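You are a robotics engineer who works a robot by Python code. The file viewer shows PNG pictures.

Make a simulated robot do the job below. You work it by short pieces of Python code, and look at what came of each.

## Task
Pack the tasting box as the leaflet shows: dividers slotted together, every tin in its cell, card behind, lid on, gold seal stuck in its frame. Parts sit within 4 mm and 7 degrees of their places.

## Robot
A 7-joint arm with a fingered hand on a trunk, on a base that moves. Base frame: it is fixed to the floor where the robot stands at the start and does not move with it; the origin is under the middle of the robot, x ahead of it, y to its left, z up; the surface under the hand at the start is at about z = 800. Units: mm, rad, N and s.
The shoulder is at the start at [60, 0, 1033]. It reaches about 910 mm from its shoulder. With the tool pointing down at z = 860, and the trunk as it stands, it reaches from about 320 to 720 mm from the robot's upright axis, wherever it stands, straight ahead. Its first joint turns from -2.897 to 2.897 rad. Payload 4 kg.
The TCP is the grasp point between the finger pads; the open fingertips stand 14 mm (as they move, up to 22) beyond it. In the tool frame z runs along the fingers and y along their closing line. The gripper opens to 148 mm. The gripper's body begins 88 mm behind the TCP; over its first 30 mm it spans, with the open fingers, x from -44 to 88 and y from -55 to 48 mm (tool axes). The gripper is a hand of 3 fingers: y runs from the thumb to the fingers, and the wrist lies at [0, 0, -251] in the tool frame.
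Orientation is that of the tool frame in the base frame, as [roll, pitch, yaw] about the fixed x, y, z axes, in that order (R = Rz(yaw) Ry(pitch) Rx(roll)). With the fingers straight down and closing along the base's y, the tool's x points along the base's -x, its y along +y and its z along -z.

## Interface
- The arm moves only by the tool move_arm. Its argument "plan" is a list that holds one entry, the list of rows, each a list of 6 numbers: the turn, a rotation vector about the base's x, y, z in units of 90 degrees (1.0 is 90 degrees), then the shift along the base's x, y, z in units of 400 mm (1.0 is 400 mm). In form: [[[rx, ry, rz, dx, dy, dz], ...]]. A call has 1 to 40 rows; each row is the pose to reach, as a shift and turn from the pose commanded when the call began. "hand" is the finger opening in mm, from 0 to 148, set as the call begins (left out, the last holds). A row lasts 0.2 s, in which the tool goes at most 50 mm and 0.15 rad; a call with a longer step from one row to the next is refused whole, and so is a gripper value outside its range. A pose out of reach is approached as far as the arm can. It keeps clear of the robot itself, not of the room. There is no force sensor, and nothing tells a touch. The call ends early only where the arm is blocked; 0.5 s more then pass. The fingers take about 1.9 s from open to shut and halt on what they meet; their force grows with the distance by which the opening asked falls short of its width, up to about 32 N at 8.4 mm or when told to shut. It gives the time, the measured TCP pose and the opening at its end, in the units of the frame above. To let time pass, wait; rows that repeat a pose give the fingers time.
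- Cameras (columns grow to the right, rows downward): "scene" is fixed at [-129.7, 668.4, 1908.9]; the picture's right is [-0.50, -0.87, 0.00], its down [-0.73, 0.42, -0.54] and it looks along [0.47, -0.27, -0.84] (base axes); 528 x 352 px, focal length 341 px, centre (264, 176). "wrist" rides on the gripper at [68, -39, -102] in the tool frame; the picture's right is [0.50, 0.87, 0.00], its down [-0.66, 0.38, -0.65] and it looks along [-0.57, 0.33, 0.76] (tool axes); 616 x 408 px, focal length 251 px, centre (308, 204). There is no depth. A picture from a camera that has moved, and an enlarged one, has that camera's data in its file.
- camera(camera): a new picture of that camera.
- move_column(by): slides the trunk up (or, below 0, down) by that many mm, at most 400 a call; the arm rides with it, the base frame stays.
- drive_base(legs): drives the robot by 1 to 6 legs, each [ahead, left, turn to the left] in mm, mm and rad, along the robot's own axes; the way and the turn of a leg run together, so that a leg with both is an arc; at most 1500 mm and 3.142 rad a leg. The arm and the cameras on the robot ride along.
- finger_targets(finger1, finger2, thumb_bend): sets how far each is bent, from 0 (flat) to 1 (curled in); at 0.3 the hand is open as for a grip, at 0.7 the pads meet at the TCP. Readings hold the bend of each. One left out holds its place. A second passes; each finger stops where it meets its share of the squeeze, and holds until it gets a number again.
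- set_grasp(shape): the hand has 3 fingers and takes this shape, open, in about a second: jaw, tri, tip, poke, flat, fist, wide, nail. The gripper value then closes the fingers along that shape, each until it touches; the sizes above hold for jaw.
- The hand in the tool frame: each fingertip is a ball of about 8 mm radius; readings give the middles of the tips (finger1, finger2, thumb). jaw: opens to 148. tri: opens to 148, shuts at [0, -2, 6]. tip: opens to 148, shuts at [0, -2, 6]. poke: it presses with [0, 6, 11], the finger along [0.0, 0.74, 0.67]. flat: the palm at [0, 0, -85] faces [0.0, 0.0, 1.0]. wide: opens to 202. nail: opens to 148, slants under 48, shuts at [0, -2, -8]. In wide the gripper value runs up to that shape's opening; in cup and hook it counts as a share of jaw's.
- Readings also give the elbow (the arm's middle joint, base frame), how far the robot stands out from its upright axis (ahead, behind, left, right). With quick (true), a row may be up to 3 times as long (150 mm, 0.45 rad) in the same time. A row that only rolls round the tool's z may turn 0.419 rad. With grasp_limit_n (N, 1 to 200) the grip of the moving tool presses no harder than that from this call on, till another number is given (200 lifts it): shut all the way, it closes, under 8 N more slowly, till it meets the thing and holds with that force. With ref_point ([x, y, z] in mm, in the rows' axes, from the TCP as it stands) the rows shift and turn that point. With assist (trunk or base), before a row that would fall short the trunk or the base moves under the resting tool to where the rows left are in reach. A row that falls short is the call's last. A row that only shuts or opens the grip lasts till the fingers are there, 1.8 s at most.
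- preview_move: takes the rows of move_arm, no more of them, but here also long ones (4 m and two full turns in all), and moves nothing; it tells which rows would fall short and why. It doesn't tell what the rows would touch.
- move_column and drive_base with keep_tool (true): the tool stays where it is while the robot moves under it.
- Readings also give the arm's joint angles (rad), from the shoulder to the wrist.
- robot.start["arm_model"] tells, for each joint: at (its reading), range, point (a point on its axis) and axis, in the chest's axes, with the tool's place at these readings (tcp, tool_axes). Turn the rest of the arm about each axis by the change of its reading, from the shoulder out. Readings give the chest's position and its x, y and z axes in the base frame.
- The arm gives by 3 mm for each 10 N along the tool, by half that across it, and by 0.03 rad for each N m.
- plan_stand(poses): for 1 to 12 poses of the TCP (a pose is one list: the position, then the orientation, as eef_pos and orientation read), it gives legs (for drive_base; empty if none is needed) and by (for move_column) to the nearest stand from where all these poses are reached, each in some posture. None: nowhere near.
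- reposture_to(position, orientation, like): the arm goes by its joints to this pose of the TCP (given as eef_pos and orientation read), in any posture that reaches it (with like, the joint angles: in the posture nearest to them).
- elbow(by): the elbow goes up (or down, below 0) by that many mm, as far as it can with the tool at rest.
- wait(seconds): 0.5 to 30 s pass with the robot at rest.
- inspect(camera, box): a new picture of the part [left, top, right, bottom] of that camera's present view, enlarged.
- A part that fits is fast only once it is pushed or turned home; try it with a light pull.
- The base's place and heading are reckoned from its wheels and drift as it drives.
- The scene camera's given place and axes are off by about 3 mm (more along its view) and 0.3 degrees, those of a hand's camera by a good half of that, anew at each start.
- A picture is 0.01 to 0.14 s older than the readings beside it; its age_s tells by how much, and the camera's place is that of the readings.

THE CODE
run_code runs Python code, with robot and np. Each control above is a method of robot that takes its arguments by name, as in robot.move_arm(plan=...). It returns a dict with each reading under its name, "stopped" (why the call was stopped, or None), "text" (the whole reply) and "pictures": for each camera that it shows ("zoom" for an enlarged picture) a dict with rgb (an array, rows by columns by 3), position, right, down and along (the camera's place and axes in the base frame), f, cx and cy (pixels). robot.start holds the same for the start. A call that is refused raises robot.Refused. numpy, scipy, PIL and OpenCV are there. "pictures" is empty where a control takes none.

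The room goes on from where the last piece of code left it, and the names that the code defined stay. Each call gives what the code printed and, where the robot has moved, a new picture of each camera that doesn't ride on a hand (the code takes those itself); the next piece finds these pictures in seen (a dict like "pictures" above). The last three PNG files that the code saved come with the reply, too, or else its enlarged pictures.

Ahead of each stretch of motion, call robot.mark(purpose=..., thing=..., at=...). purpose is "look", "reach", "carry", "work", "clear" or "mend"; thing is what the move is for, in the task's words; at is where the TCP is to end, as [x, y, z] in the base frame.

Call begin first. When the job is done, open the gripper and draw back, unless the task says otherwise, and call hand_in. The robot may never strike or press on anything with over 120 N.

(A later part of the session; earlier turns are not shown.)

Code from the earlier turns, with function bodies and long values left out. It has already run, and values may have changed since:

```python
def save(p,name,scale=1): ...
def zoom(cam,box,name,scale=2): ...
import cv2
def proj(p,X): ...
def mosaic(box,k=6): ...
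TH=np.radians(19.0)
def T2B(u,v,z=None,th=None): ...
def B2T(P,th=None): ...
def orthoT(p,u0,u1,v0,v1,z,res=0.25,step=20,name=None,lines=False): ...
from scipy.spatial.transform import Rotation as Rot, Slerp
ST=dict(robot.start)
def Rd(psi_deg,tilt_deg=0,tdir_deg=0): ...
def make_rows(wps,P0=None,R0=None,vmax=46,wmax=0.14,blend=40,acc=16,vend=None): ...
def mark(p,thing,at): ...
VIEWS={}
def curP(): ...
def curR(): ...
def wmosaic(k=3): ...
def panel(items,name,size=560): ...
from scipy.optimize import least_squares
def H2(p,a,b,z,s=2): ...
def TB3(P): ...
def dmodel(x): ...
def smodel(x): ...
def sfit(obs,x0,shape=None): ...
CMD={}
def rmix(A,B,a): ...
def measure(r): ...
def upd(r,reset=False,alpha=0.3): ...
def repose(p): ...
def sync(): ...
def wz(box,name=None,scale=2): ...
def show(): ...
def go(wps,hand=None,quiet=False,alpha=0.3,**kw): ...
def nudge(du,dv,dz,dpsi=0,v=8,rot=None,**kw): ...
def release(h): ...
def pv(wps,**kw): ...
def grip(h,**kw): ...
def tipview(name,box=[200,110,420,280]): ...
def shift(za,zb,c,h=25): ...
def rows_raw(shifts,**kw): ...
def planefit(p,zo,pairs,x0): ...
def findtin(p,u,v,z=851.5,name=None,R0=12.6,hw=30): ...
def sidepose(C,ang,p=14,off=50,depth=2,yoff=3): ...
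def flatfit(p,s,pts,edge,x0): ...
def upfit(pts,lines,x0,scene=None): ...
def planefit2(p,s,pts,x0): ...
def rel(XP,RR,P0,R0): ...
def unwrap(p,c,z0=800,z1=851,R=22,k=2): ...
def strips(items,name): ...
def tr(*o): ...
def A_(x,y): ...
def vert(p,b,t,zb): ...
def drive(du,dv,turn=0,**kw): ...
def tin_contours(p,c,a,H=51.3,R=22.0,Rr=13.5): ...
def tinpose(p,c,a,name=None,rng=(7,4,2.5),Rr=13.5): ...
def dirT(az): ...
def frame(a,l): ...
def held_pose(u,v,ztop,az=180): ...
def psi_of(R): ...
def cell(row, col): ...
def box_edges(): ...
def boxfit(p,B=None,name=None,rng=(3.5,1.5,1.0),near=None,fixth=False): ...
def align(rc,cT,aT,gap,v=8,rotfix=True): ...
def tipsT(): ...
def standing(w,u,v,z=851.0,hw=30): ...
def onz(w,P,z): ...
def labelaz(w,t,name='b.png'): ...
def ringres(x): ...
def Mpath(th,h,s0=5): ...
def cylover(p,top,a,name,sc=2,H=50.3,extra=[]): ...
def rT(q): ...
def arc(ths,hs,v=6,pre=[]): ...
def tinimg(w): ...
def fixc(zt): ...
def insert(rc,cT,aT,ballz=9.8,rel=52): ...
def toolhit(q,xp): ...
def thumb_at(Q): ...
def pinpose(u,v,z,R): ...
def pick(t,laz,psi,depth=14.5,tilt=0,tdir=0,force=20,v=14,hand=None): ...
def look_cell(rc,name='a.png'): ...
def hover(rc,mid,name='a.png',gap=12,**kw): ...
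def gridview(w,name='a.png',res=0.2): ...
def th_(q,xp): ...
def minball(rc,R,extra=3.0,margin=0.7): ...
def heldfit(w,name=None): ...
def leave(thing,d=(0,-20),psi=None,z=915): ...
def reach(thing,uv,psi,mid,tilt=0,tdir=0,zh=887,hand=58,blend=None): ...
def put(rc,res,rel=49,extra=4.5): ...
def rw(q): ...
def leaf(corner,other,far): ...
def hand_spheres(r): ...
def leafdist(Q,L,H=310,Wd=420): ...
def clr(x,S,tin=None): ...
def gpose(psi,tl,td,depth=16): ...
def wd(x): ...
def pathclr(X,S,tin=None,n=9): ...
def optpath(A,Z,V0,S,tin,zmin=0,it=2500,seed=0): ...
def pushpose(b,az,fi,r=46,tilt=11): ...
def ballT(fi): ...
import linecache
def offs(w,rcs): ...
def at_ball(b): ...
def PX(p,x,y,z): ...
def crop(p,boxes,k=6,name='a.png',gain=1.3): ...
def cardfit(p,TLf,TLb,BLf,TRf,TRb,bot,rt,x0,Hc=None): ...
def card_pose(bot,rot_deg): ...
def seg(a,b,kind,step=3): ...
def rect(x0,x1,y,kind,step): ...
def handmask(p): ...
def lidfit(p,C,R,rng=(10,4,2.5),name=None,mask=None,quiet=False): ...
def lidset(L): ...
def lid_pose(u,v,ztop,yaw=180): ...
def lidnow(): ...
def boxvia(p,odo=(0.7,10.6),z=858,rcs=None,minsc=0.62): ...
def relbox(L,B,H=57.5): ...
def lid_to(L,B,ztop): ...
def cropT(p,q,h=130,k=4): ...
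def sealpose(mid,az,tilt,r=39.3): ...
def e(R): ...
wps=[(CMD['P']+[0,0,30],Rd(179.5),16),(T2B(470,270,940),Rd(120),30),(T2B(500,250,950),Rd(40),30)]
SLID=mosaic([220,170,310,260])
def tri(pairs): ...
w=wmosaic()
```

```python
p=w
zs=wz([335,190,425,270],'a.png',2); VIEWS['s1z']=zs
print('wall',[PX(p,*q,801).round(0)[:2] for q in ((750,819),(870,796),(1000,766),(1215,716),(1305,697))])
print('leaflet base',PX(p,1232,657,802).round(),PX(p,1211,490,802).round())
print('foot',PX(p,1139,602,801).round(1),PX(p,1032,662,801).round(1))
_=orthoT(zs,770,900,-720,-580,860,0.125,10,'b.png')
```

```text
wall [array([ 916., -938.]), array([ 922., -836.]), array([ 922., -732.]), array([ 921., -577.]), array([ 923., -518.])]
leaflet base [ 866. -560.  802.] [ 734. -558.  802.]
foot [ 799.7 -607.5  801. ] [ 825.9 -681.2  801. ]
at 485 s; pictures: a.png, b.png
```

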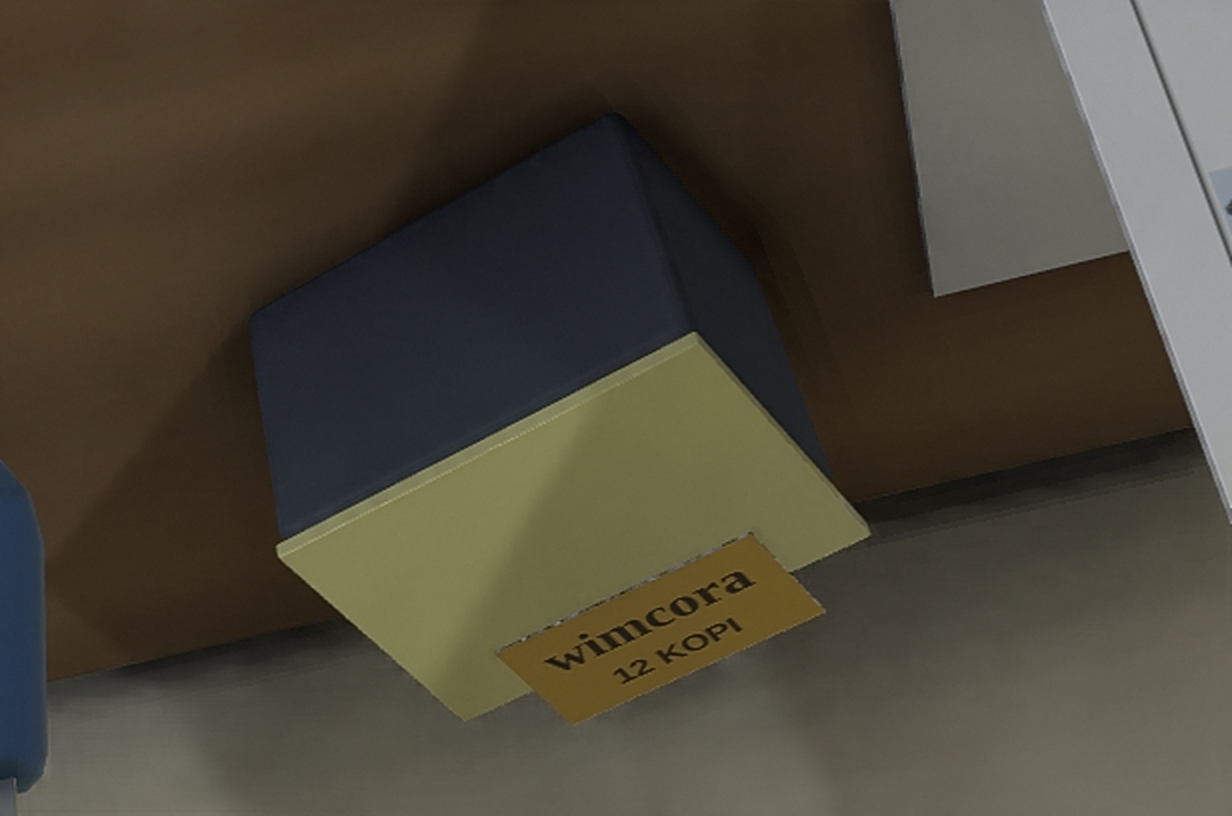

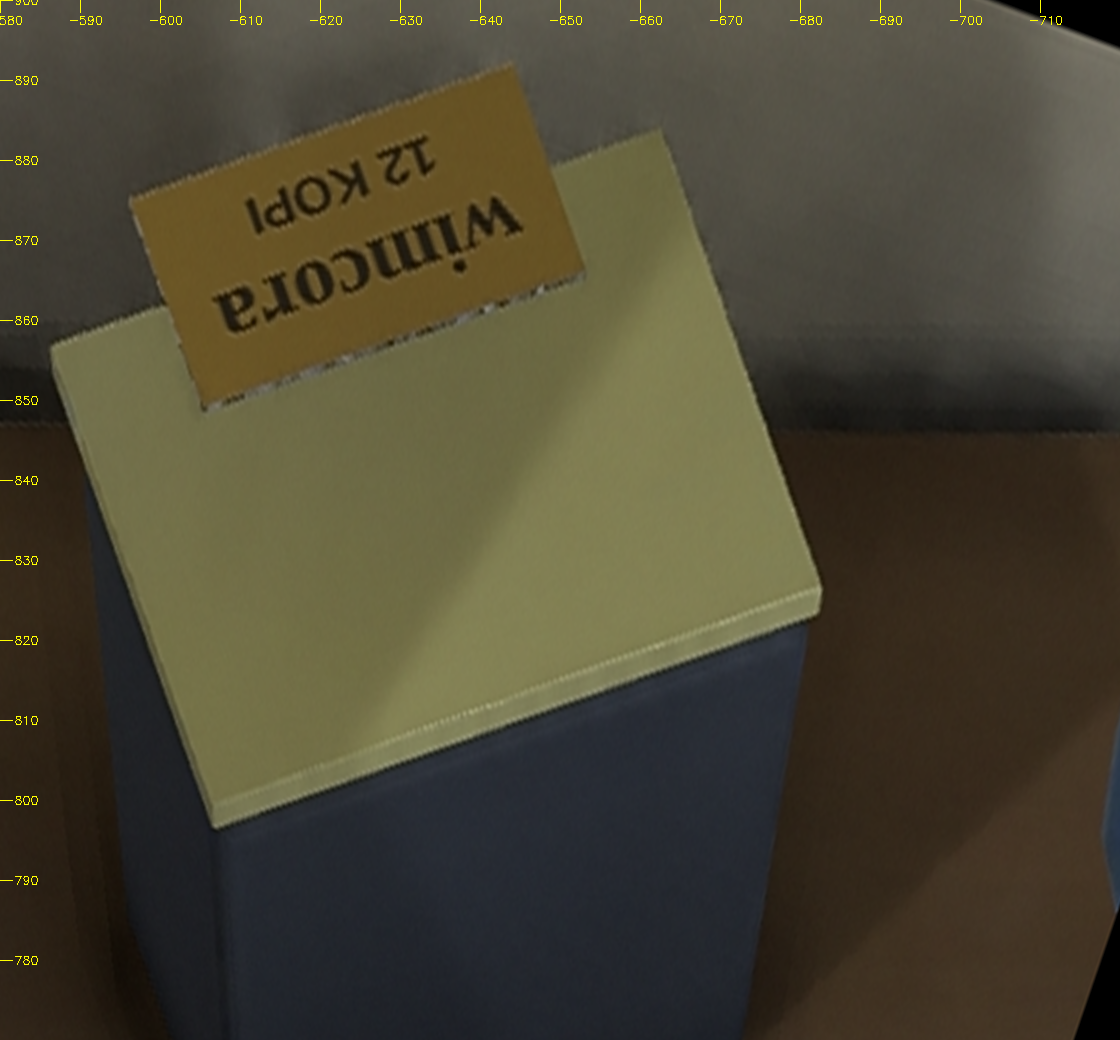

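```python
s=robot.camera(camera='scene')['pictures']['scene']
print('leg',PX(s,385,158,0).round(),'other leg',PX(s,317,240,0).round(),'wheel',PX(s,367,203,60).round(),'basket',PX(s,378,172,300).round(),PX(s,378,172,400).round())
Zr=zoom('scene',[340,60,490,260],'a.png',3)
LM_=(np.array([671.,-558,802]),np.array([0.02,1,0])/np.hypot(.02,1),np.array([0.475,-0.01,0.88]))
FM=np.array([867.7,-624.4]); AZ=19.4; tv=np.array([np.cos(np.radians(AZ)),np.sin(np.radians(AZ))]); sv=np.array([-tv[1],tv[0]])
Pg,Rg=sealpose([*(FM+9.5*tv),860],AZ,25); print(B2T(Pg),psi_of(Rg))
S=np.vstack([hand_spheres(47)[:9],hand_spheres(47)[9:18],hand_spheres(82)[18:27],hand_spheres(47)[27:]])
def chk(XP,RR):
    out=[]
    for P_,R_ in zip(XP,RR):
        Q=np.array([B2T(q) for q in R_.apply(S[:,:3])+P_]); out.append([(leafdist(Q,LM_)-S[:,3]).min(),(922-Q[:,0]-S[:,3]).min(),(Q[:,2]-S[:,3]).min()])
    return np.array(out)
print(chk([Pg],[Rg]).round())
```

```text
leg [ 370. -902.    0.] other leg [ 366. -112.    0.] wheel [ 270. -483.   60.] basket [ 306. -543.  300.] [ 293. -467.  400.]
[ 857.47152571 -628.00227902  857.13358058] -98.22113034755787
[[ 48.  17. 806.]]
at 485 s; pictures: a.png
```

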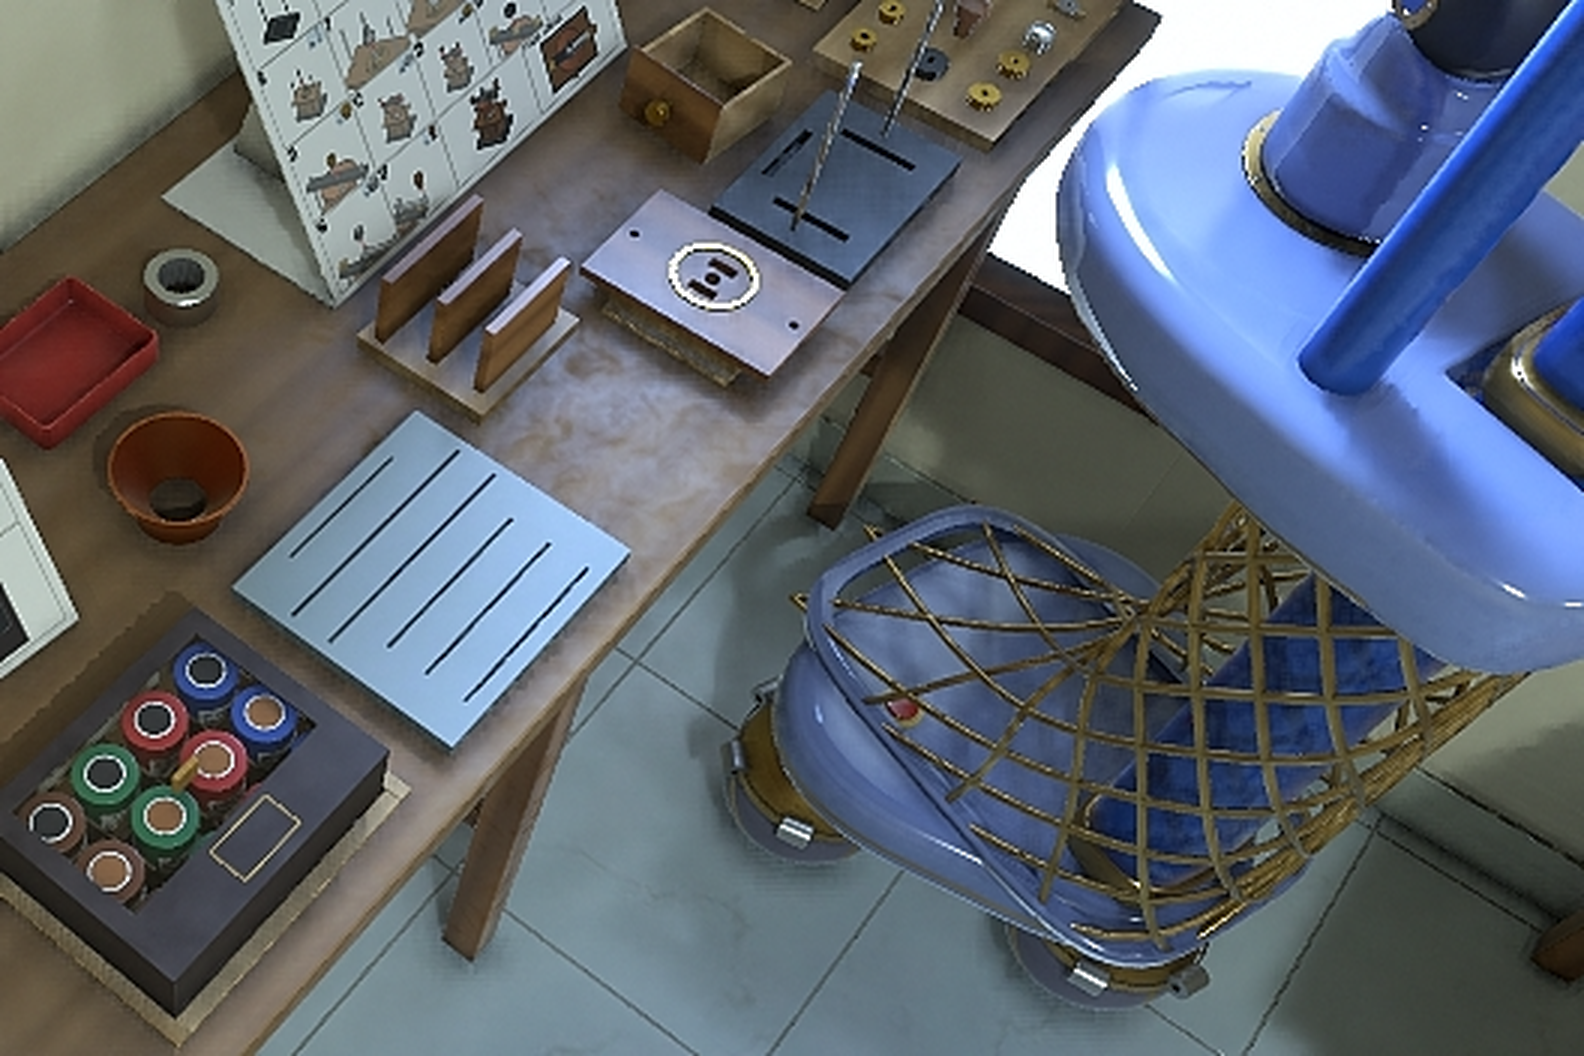

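```python
drive(22,0)
upd(robot.finger_targets(finger1=0.48,finger2=0.3,thumb_bend=0.48),alpha=0); print(ST['fingertips'],ST['bend'])
TILT=23
Pg,Rg=sealpose([*(FM+9.5*tv),860],AZ,TILT)
Ph=Pg+T2B(*(-9*tv),30)
wps=[(T2B(680,-682,1005),Rd(-40,8,AZ),40),(T2B(805,-655,925),Rd(AZ-120,TILT,AZ),32),(Ph,Rg,14)]
XP,RR=make_rows(wps,P0=CMD['P'],R0=CMD['R'],blend=[70,25]); c=chk(XP,RR); print(c.min(0).round())
r=pv(wps+[(Pg,Rg,8)],blend=[70,25,2])
if 'every row' in r['text'] and c[:,0].min()>20:
    go(wps,blend=[70,25]); print(ST['fingertips'],B2T(np.array(ST['elbow'])).round())
    w=wmosaic(); VIEWS['s2']=w; save(w,'a.png',1)
```

```text
stand T [  69.1 -590. ] heading -20.49 stop None
t 486.2 T [ 576.9 -654.  1045.4] err [0. 0. 0.] psi 39.35 zaxisT [-0.0012 -0.0001 -1.    ] open 77.5 q [0.496, 0.604, 1.056, 1.714, -0.565, 1.169, -0.321] stop None
[[42.0, 24.6, 5.9], [-61.5, 35.2, 7.9], [-0.1, -48.0, 6.4]] [0.48, 0.36, 0.48]
[ 26.  23. 840.]
29 rows; every row is in reach
fingertips at the last pose, as now bent (base frame): [[1061.0, -331.0, 861.0], [967.0, -352.0, 822.0], [1009.0, -266.0, 861.0]]
t 493.1 T [ 848.6 -631.5  886.9] err [-0.3 -0.6 -1.2] psi -98.34 zaxisT [ 0.3661  0.134  -0.9209] open 68.8 q [-0.133, 1.22, 0.38, 0.799, -0.237, 0.791, 1.74] stop None
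[[42.0, 24.6, 5.9], [-70.7, 41.3, 5.8], [-0.1, -48.0, 6.4]] [ 448. -671. 1212.]
at 493 s; pictures: scene, a.png
```

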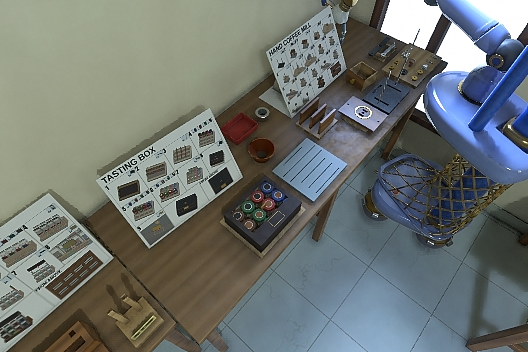

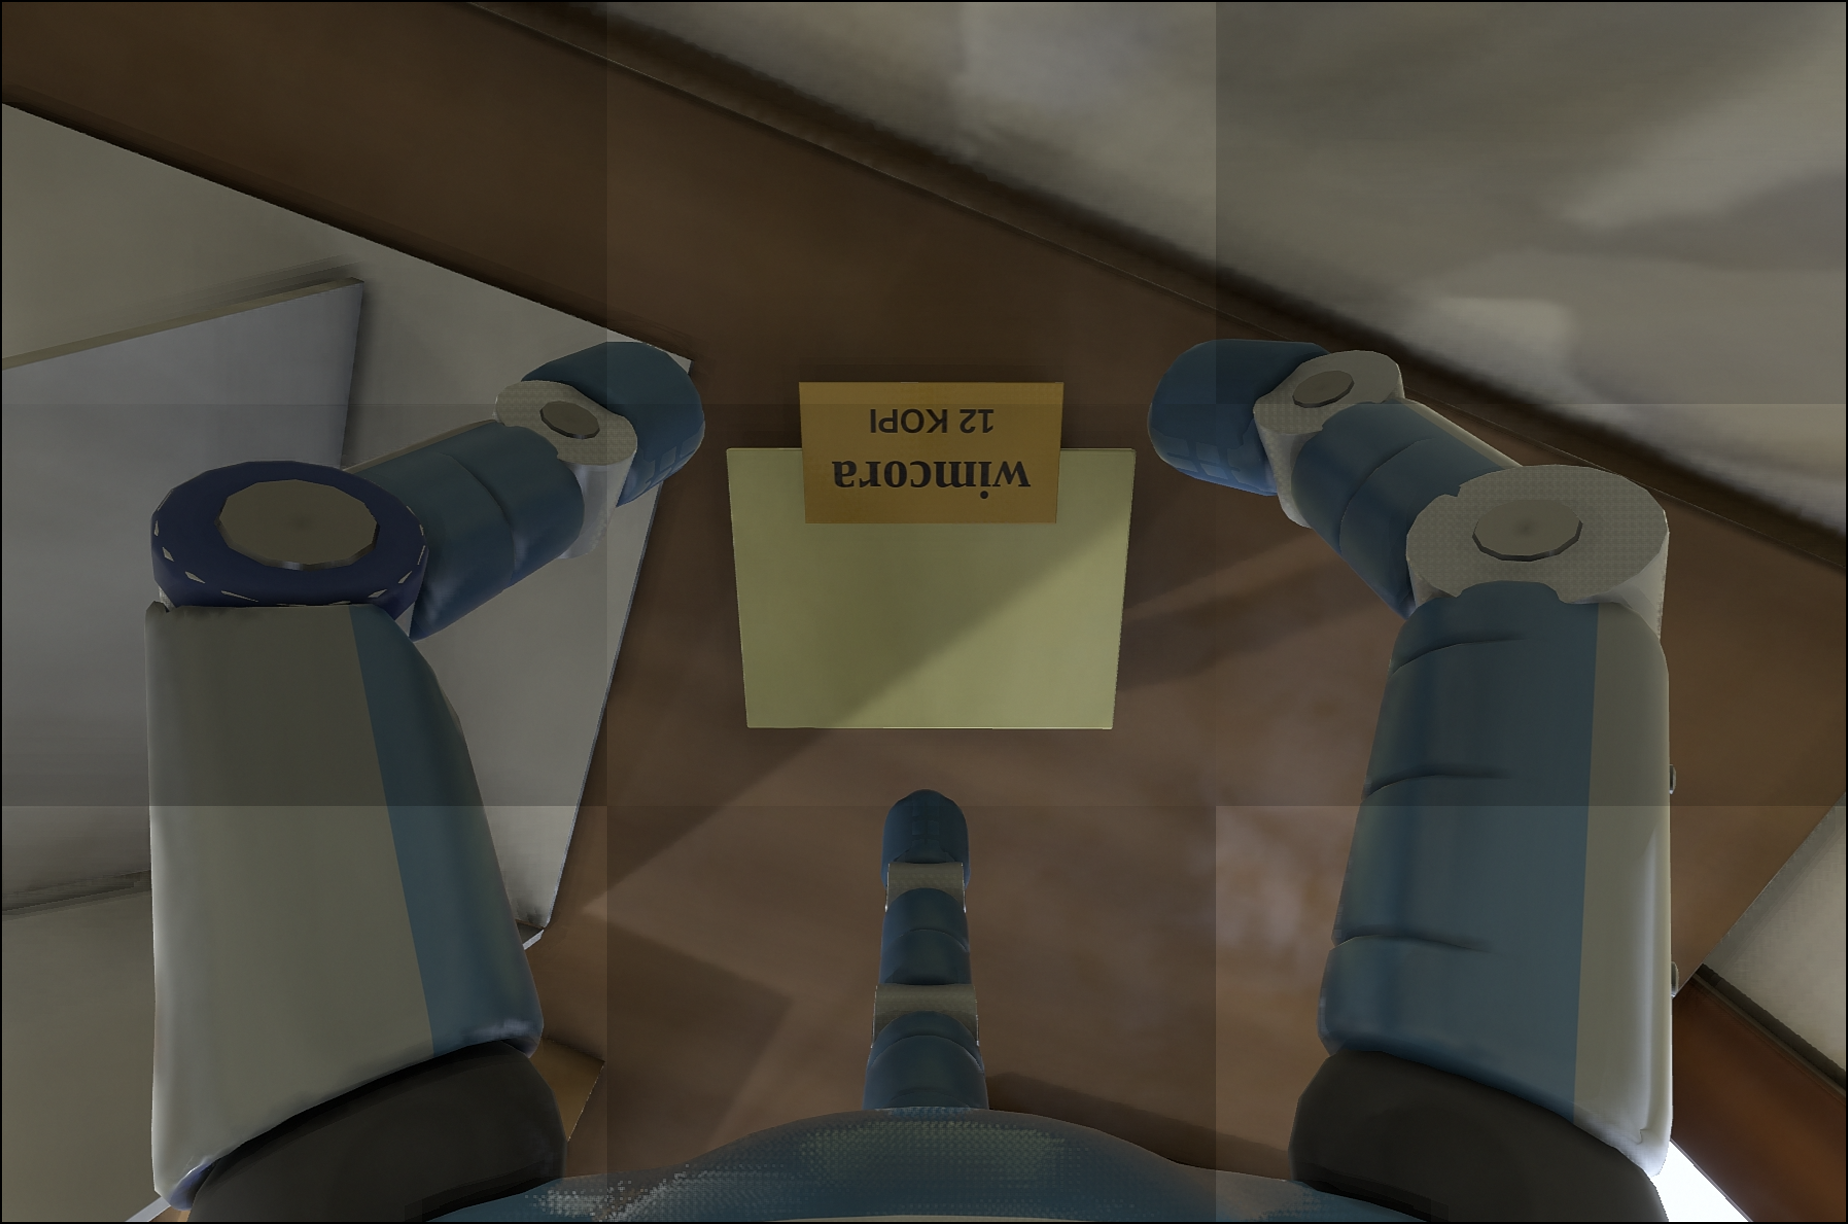

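```python
def rectfit(p,corners,rng=(6,2.5),skip=(),part=None,thr=6):
    """sub-pixel corners of a quadrilateral from its edges"""
    im=cv2.GaussianBlur(np.asarray(p['rgb']).astype(np.float32),(0,0),0.7); C=np.array(corners,float)
    for rg in rng:
        Ls=[]
        for i in range(4):
            a,b=C[i],C[(i+1)%4]; t=(b-a)/np.linalg.norm(b-a); n=np.array([t[1],-t[0]])
            ts=np.linspace(0.04,0.96,60) if part is None or i not in part else np.concatenate([np.linspace(x,y,30) for x,y in part[i]])
            U=a+(b-a)*ts[:,None]; s=np.arange(-rg,rg+.01,0.1)
            sm=lambda o:(lambda Q:cv2.remap(im,Q[...,0],Q[...,1],cv2.INTER_LINEAR))((U[:,None]+(s[None,:,None]+o)*n-0.5).astype(np.float32))
            G=np.linalg.norm(sm(0.8)-sm(-0.8),axis=-1); j=G.argmax(1); ok=G.max(1)>thr
            f=least_squares(lambda x:(x[0]+x[1]*ts-s[j])[ok],[0,0],loss='cauchy',f_scale=0.4).x; Ls.append((a+n*f[0],b+n*(f[0]+f[1])))
        def X(L1,L2):
            k=np.linalg.solve(np.c_[L1[1]-L1[0],L2[0]-L2[1]],L2[0]-L1[0]); return L1[0]+(L1[1]-L1[0])*k[0]
        C=np.array([X(Ls[i-1],Ls[i]) for i in range(4)])
    return C
def pnp(p,C,M,C0,R0,level=0):
    g=lambda x:np.r_[(proj(p,(Rot.from_rotvec(x[3:])*R0).apply(M)+C0+x[:3])-C).ravel(),x[3:5]*level]
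    s=least_squares(g,np.zeros(6),x_scale=[1,1,1,.01,.01,.01]); Cc,Rr=C0+s.x[:3],Rot.from_rotvec(s.x[3:])*R0; ex=B2T(Rr.apply([1.,0,0]))
    print('at',B2T(Cc).round(2),'normal',np.degrees(B2T(Rr.apply([0,0,1.]))[:2]).round(2),'az',np.degrees(np.arctan2(ex[1],ex[0])).round(2),'res',np.abs(s.fun).max().round(2)); return Cc,Rr
Cb=rectfit(w,[(726.5,448),(1136,449),(1113,729.5),(748,727.5)],part={0:[(0.02,0.16),(0.84,0.98)]}); Cs=rectfit(w,[(799,381.5),(1064,382),(1057,523),(806,523)]); print(Cb.round(1),Cs.round(1))
MB=np.array([[0,40,0],[0,-40,0],[-60,-40,0],[-60,40,0.]])
BK=pnp(w,Cb,MB,T2B(*FM,862),Rot.from_rotvec([0,0,TH+np.radians(AZ)]),level=100)
zb=BK[0][2]
print('seal in backing frame',np.array([BK[1].inv().apply(TB3(PX(w,*q,zb+0.6))-BK[0]) for q in Cs]).round(2))
BIAS=np.array([2,-0.9,-2.4])
def tipsB(BK): return np.array([BK[1].inv().apply(curP()+curR().apply(np.array(t)+BIAS)-BK[0]) for t in ST['fingertips']])
print('tips (t,s,z)',tipsB(BK).round(2))
```

```text
[[ 725.9  447.7]
 [1136.5  448.3]
 [1112.3  728.9]
 [ 747.3  728. ]] [[ 799.   382.2]
 [1063.7  382.7]
 [1056.5  523.2]
 [ 805.5  523.7]]
at [ 866.12 -626.58  862.38] normal [0.29 0.05] az 19.48 res 0.46
seal in backing frame [[ 12.29  25.01   0.64]
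 [ 12.28 -24.99   0.68]
 [-14.57 -25.12   0.55]
 [-14.79  25.04   0.5 ]]
tips (t,s,z) [[  7.39 -41.26  31.5 ]
 [-90.16   0.38 -10.11]
 [  7.15  42.66  31.16]]
at 493 s; pictures: none, as the robot has not moved
```

```python
d=BK[1].apply([6.9,-0.7,-29.2]); P=CMD['P']+d
go([(P+[0,0,10],None,8),(P,None,4)],blend=4,alpha=0,grasp_limit_n=10); print(ST['fingertips'])
w=wmosaic(); VIEWS['s3']=w
def refit(w,BK,rng=(12,5,2.5)):
    Cb=rectfit(w,proj(w,BK[1].apply(MB)+BK[0]),rng=rng,part={0:[(0.02,0.16),(0.84,0.98)],1:[(0.3,0.97)],3:[(0.03,0.7)]}); return pnp(w,Cb,MB,*BK,level=100),Cb
MS=np.array([[13.5,25,0],[13.5,-25,0],[-13.5,-25,0],[-13.5,25,0.]])
Cs=rectfit(w,proj(w,BK[1].apply(MS+[-1.2,0,0.6])+BK[0]),rng=(14,5,2.5)); SE=pnp(w,Cs,MS,BK[0],BK[1],level=300)
print('tips vs seal centre',tipsB(SE).round(2)); save(w,'a.png',1)
```

```text
t 494.6 T [ 856.2 -630.9  858.3] err [ 1.1 -1.9  0.1] psi -98.32 zaxisT [ 0.3677  0.1353 -0.9201] open 68.8 q [-0.152, 1.307, 0.374, 0.703, -0.236, 0.796, 1.721] stop None
[[42.0, 24.6, 5.9], [-70.7, 41.3, 5.8], [-0.1, -48.0, 6.4]]
at [ 865.16 -626.7   863.12] normal [0.3  0.06] az 19.49 res 0.3
tips vs seal centre [[ 15.79 -43.44   2.23]
 [-81.65  -1.75 -39.57]
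 [ 15.56  40.48   1.96]]
at 495 s; pictures: scene, a.png
```

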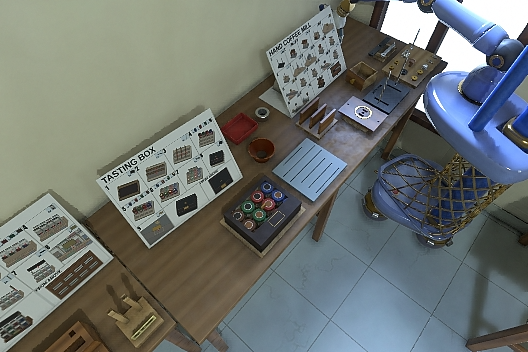

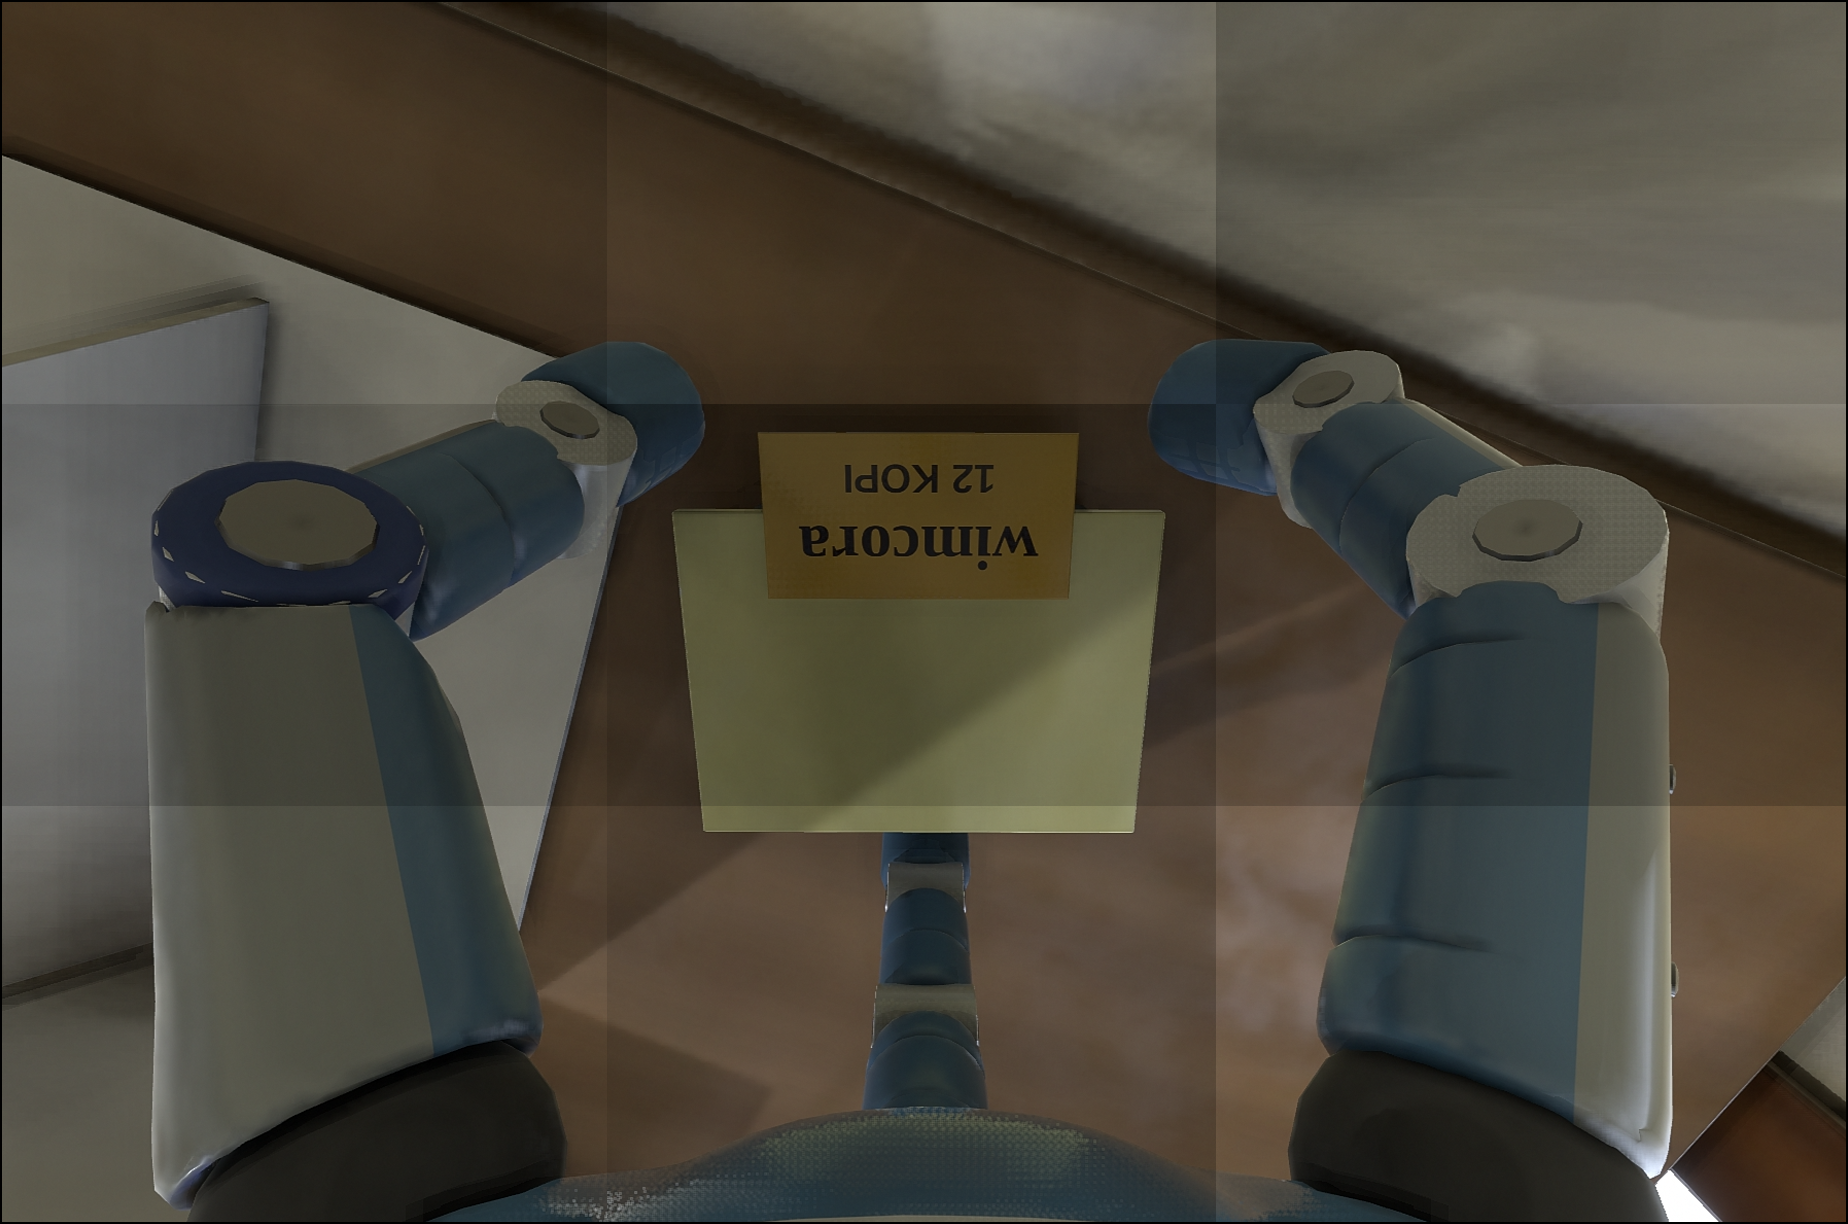

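```python
go([(CMD['P']+SE[1].apply([-0.4,1.3,-0.5]),None,2)],alpha=0)
upd(robot.finger_targets(finger1=0.524,thumb_bend=0.524),alpha=0); print(ST['fingertips'],ST['bend'])
w=wz([200,90,416,230],'a.png',2); VIEWS['s4']=w
Cs=rectfit(w,proj(w,SE[1].apply(MS)+SE[0]),rng=(10,5,2.5)); SE=pnp(w,Cs,MS,*SE,level=300)
print('tips vs seal centre',tipsB(SE).round(2))
```

```text
t 495.2 T [ 855.2 -629.4  858. ] err [ 0.9 -1.2  0.4] psi -98.44 zaxisT [ 0.3683  0.1313 -0.9204] open 68.8 q [-0.152, 1.304, 0.374, 0.716, -0.236, 0.787, 1.726] stop None
[[36.1, 20.7, 6.1], [-70.7, 41.3, 5.8], [0.0, -40.9, 5.8]] [0.52, 0.3, 0.52]
at [ 865.01 -626.62  863.31] normal [0.32 0.07] az 19.46 res 0.34
tips vs seal centre [[ 12.54 -35.46   0.36]
 [-82.04  -0.06 -40.05]
 [ 11.87  35.94   0.45]]
at 496 s; pictures: scene, a.png
```

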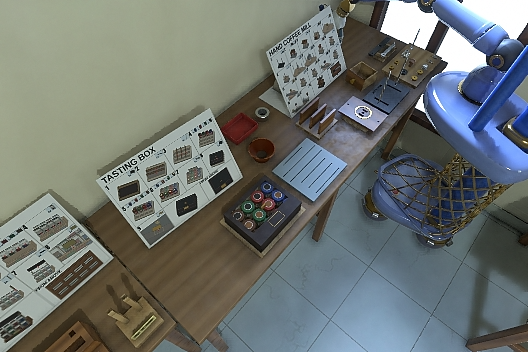

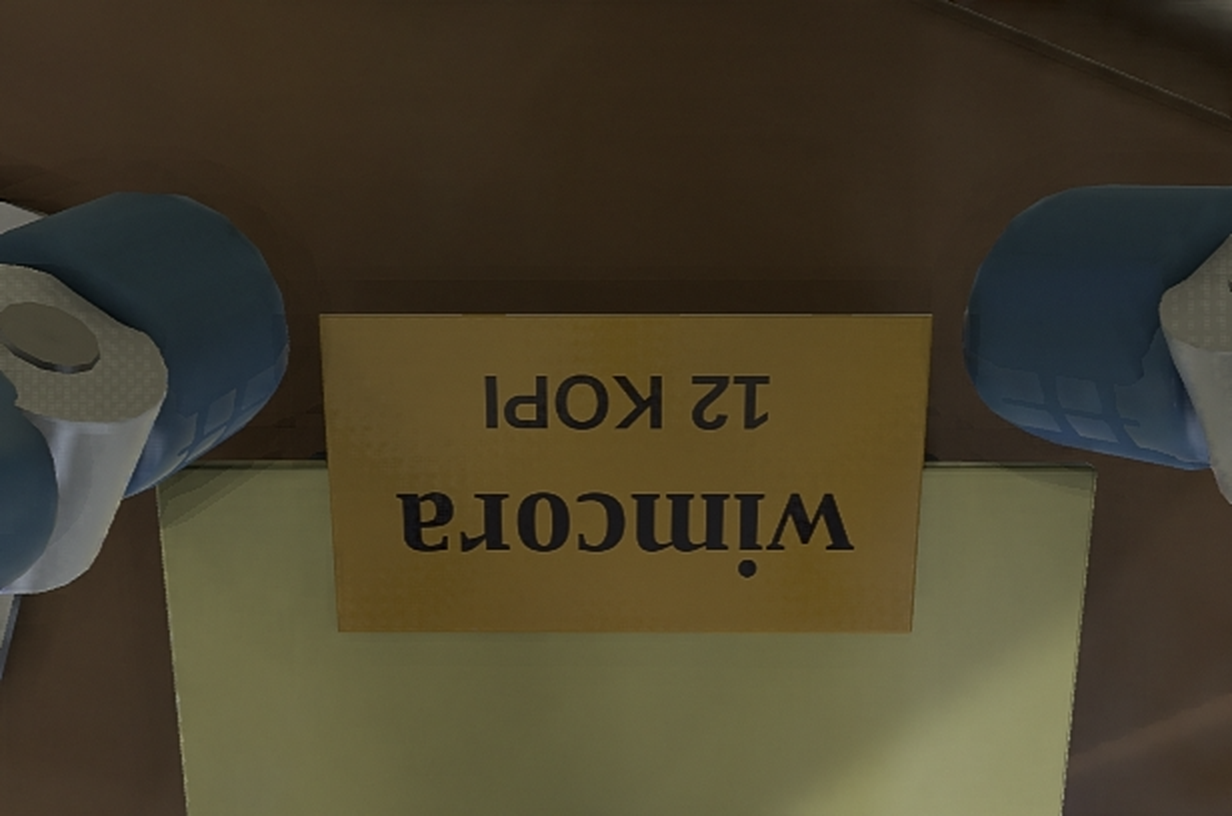

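```python
upd(robot.finger_targets(finger1=0.57,thumb_bend=0.57),alpha=0); print(ST['fingertips'],ST['bend'])
def sealview(SE,level=0,rng=(10,5,2.5),name='a.png'):
    w=wz([200,90,416,230],name,2); VIEWS['sl']=w
    Cs=rectfit(w,proj(w,SE[1].apply(MS)+SE[0]),rng=rng,part={1:[(0.4,0.96)],3:[(0.04,0.6)]},thr=4); SE=pnp(w,Cs,MS,*SE,level=level)
    print('tips vs seal centre',tipsB(SE).round(2).tolist()); return SE
SE2=sealview(SE,level=100)
```

```text
[[28.8, 14.6, 7.1], [-70.7, 41.3, 5.8], [-0.6, -31.2, 5.0]] [0.57, 0.3, 0.57]
at [ 864.63 -626.89  862.06] normal [0.65 0.15] az 19.3 res 1.27
tips vs seal centre [[10.97, -26.56, 0.35], [-80.73, -0.13, -38.49], [7.67, 27.8, 1.24]]
at 497 s; pictures: scene, a.png
```

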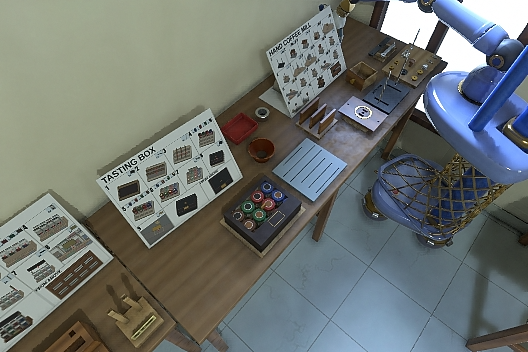

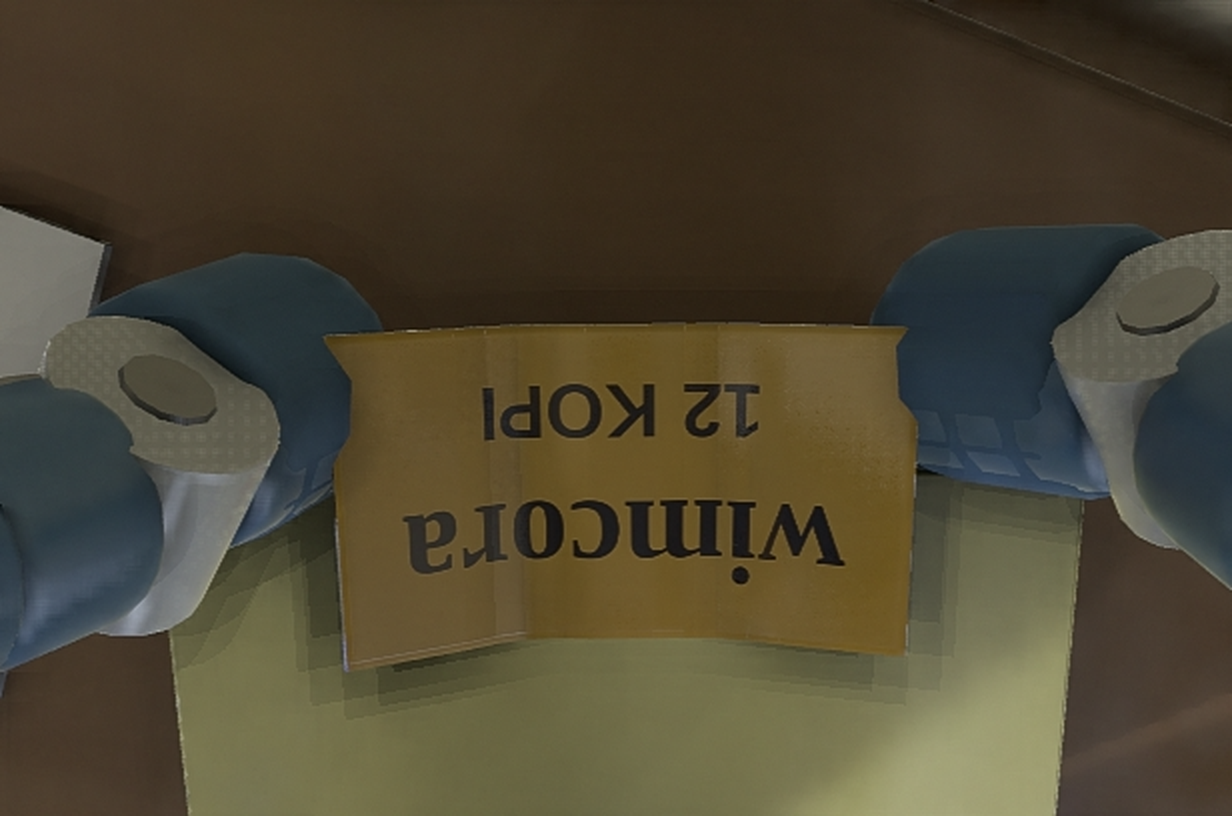

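```python
w=wmosaic(); VIEWS['s5']=w
Cb=rectfit(w,proj(w,BK[1].apply(MB)+BK[0]),rng=(14,5,2.5),part={0:[(0.88,0.99)],1:[(0.3,0.97)],3:[(0.03,0.7)]}) ; BK2=pnp(w,Cb,MB,*BK,level=100)
def ont(p,x,y,BK,t):
    d=np.array(p['along'])+np.array(p['right'])*(x-p['cx'])/p['f']+np.array(p['down'])*(y-p['cy'])/p['f']; o=BK[1].inv().apply(np.array(p['position'])-BK[0]); d=BK[1].inv().apply(d); return o+d*(t-o[0])/d[0]
p=VIEWS['sl']
for q in ((347,668),(527,636),(745,637),(906,655)): print(ont(p,q[0]/2,q[1]/2,BK2,-14.7).round(1))
print('tips',tipsB(BK2).round(1)); z_=wz([240,130,376,220],'a.png',2); save(w,'b.png',0.8)
```

```text
at [ 869.36 -627.23  862.85] normal [ 4.12 -2.37] az 15.99 res 26.2
[-14.7  22.   24.1]
[-14.7   9.5  12.4]
[-14.7  -8.1   9.6]
[-14.7 -20.3  13.4]
tips [[  8.1 -24.2   1.3]
 [-83.1  -5.7 -43. ]
 [  1.6  29.8  -1.3]]
at 497 s; pictures: a.png, b.png
```

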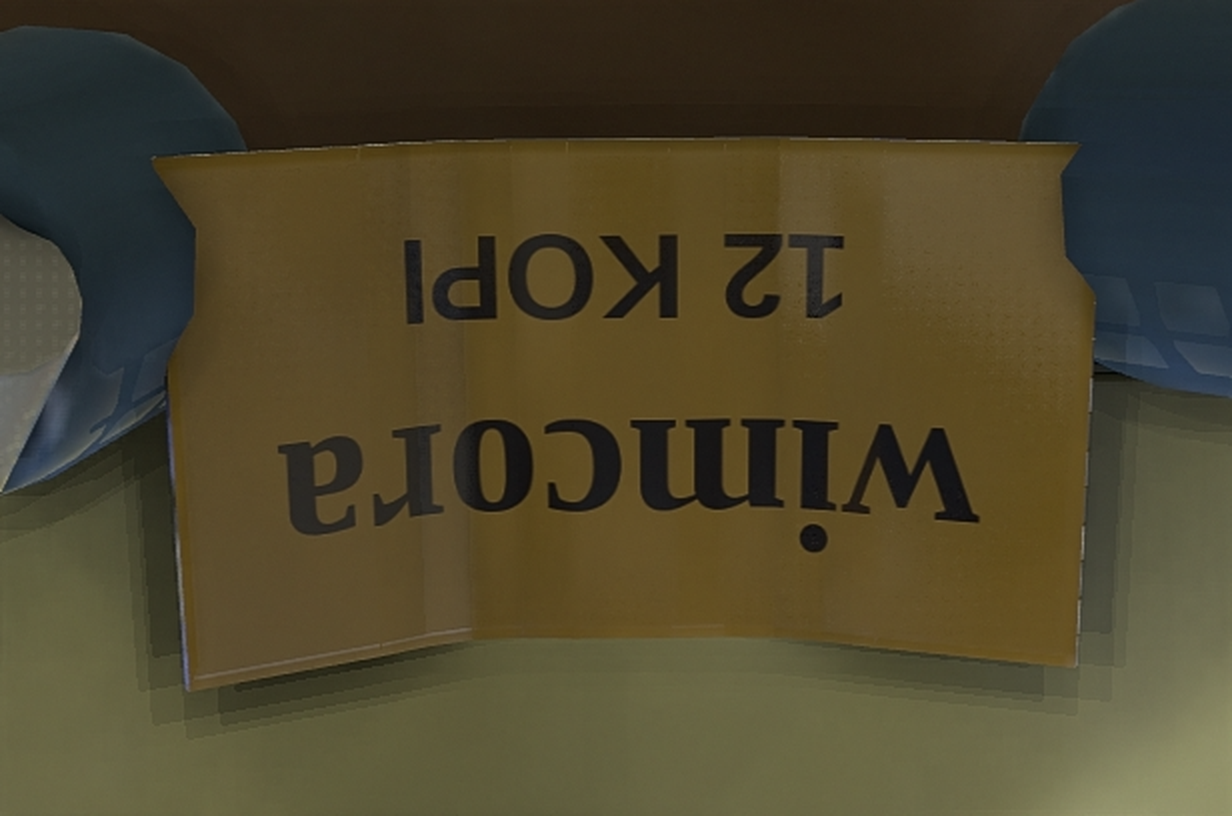

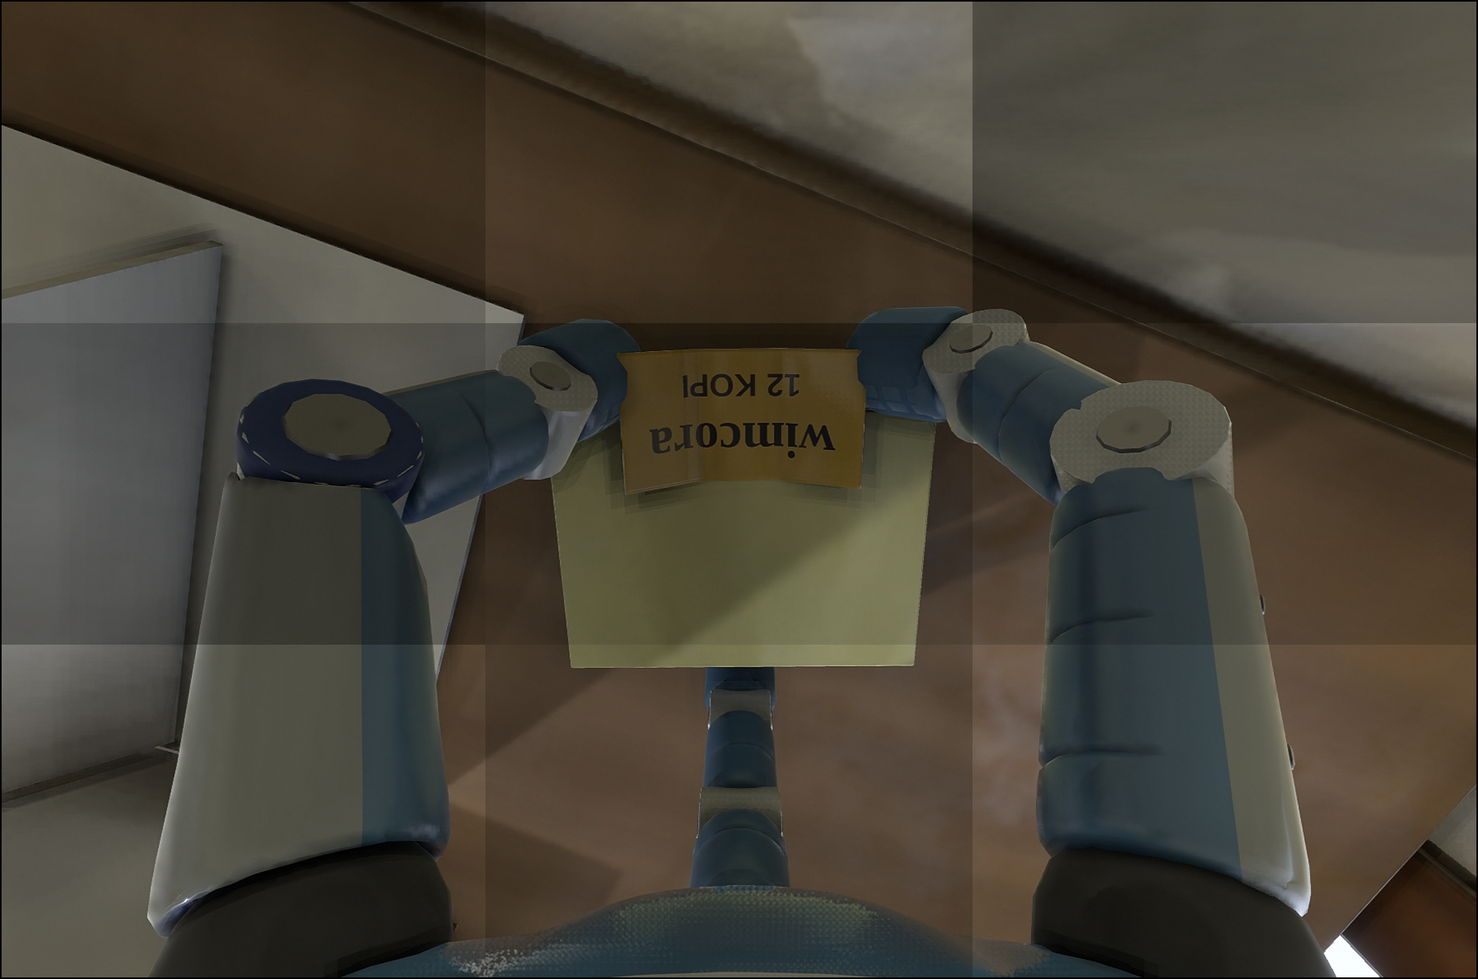

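```python
def edgefit(p,edges,C0,R0,rng=(14,5,2.5),level=300,thr=6):
    im=cv2.GaussianBlur(np.asarray(p['rgb']).astype(np.float32),(0,0),0.7)
    E_=np.array(sum([seg(a,b,0,1.0) for a,b in edges],[])); M=np.c_[E_[:,:2],np.zeros(len(E_))]; D=np.c_[E_[:,2:4],np.zeros(len(E_))]; x=np.zeros(6)
    W=lambda x,Q:(Rot.from_rotvec(x[3:])*R0).apply(Q)+C0+x[:3]
    for rg in rng:
        U=proj(p,W(x,M)); T=proj(p,W(x,M+D))-U; T/=np.linalg.norm(T,axis=1)[:,None]; N=np.c_[T[:,1],-T[:,0]]; s=np.arange(-rg,rg+.01,0.1)
        sm=lambda o:(lambda Q:cv2.remap(im,Q[...,0],Q[...,1],cv2.INTER_LINEAR))((U[:,None]+(s[None,:,None]+o)*N[:,None]-0.5).astype(np.float32))
        G=np.linalg.norm(sm(0.8)-sm(-0.8),axis=-1); j=G.argmax(1); ok=G.max(1)>thr; E=(U+s[j][:,None]*N)[ok]
        def f(y):
            U=proj(p,W(y,M[ok])); T=proj(p,W(y,M[ok]+D[ok]))-U; T/=np.linalg.norm(T,axis=1)[:,None]; return np.r_[(U-E)[:,0]*T[:,1]-(U-E)[:,1]*T[:,0],y[3:5]*level]
        r=least_squares(f,x,loss='soft_l1',f_scale=0.5,x_scale=[1,1,1,.01,.01,.01]); x=r.x
    C,R=C0+x[:3],Rot.from_rotvec(x[3:])*R0; ex=B2T(R.apply([1.,0,0])); print('at',B2T(C).round(2),'normal',np.degrees(B2T(R.apply([0,0,1.]))[:2]).round(2),'az',np.degrees(np.arctan2(ex[1],ex[0])).round(2),'res',np.median(abs(r.fun)).round(2)); return C,R
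BE3=[((-10,40),(-60,40)),((-60,40),(-60,-40)),((-60,-40),(-3,-40))]
BK2=edgefit(w,BE3,*BK)
for q in ((347,668),(527,636),(745,637),(906,655)): print(ont(p,q[0]/2,q[1]/2,BK2,-14.7).round(1))
for q in ((324,336),(527,325),(720,323),(908,328)): print(ont(p,q[0]/2,q[1]/2,BK2,12.3).round(1))
print('tips',tipsB(BK2).round(1)); print('cam',BK2[1].inv().apply(np.array(w['position'])-BK2[0]).round(1))
```

```text
at [ 865.47 -626.09  862.14] normal [0.26 0.06] az 19.79 res 0.11
[-14.7  22.8   8. ]
[-14.7   8.4  -1. ]
[-14.7 -11.   -0.2]
[-14.7 -24.2   5.5]
[12.3 23.1  6.8]
[12.3  7.7 -2.8]
[12.3 -8.7 -3.2]
[ 12.3 -23.3   3.8]
tips [[  9.7 -27.1   0.2]
 [-82.1   0.1 -38. ]
 [  6.8  27.3   1.1]]
cam [ 21.5  -0.  121.4]
at 497 s; pictures: none, as the robot has not moved
```

```python
mark('work','gold seal',CMD['P']+[0,0,4])
go([(CMD['P']+BK2[1].apply([0.3,0,4.0]),None,2)],alpha=0); print(ST['fingertips'],ST['bend'])
def slook(BK,name='a.png',box=[236,120,380,216]):
    w=wmosaic(); VIEWS['sw']=w; B=edgefit(w,BE3,*BK); print('tips',tipsB(B).round(1).tolist(),'cam',B[1].inv().apply(np.array(w['position'])-B[0]).round(1)); z=wz(box,name,2); VIEWS['sl']=z
    print('flat corners would be at',(proj(z,B[1].apply(MS+[-1.2,0,0.6])+B[0])*2).round().tolist()); return B
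BK3=slook(BK2)
```

```text
t 498.4 T [ 855.3 -629.8  862. ] err [ 0.7 -2.1  0.3] psi -98.38 zaxisT [ 0.3671  0.1325 -0.9207] open 47.4 q [-0.15, 1.297, 0.374, 0.717, -0.234, 0.792, 1.724] stop None
[[31.1, 19.2, 7.1], [-70.7, 41.3, 5.8], [-0.2, -35.5, 5.9]] [0.54, 0.3, 0.56]
at [ 865.55 -625.49  862.5 ] normal [0.12 0.09] az 20.01 res 0.12
tips [[8.5, -33.1, 2.7], [-83.0, -0.7, -35.0], [8.7, 29.9, 4.1]] cam [ 21.1  -1.1 124.1]
flat corners would be at [[161.0, 210.0], [1046.0, 202.0], [1022.0, 662.0], [194.0, 668.0]]
at 503 s; pictures: scene, a.png
```

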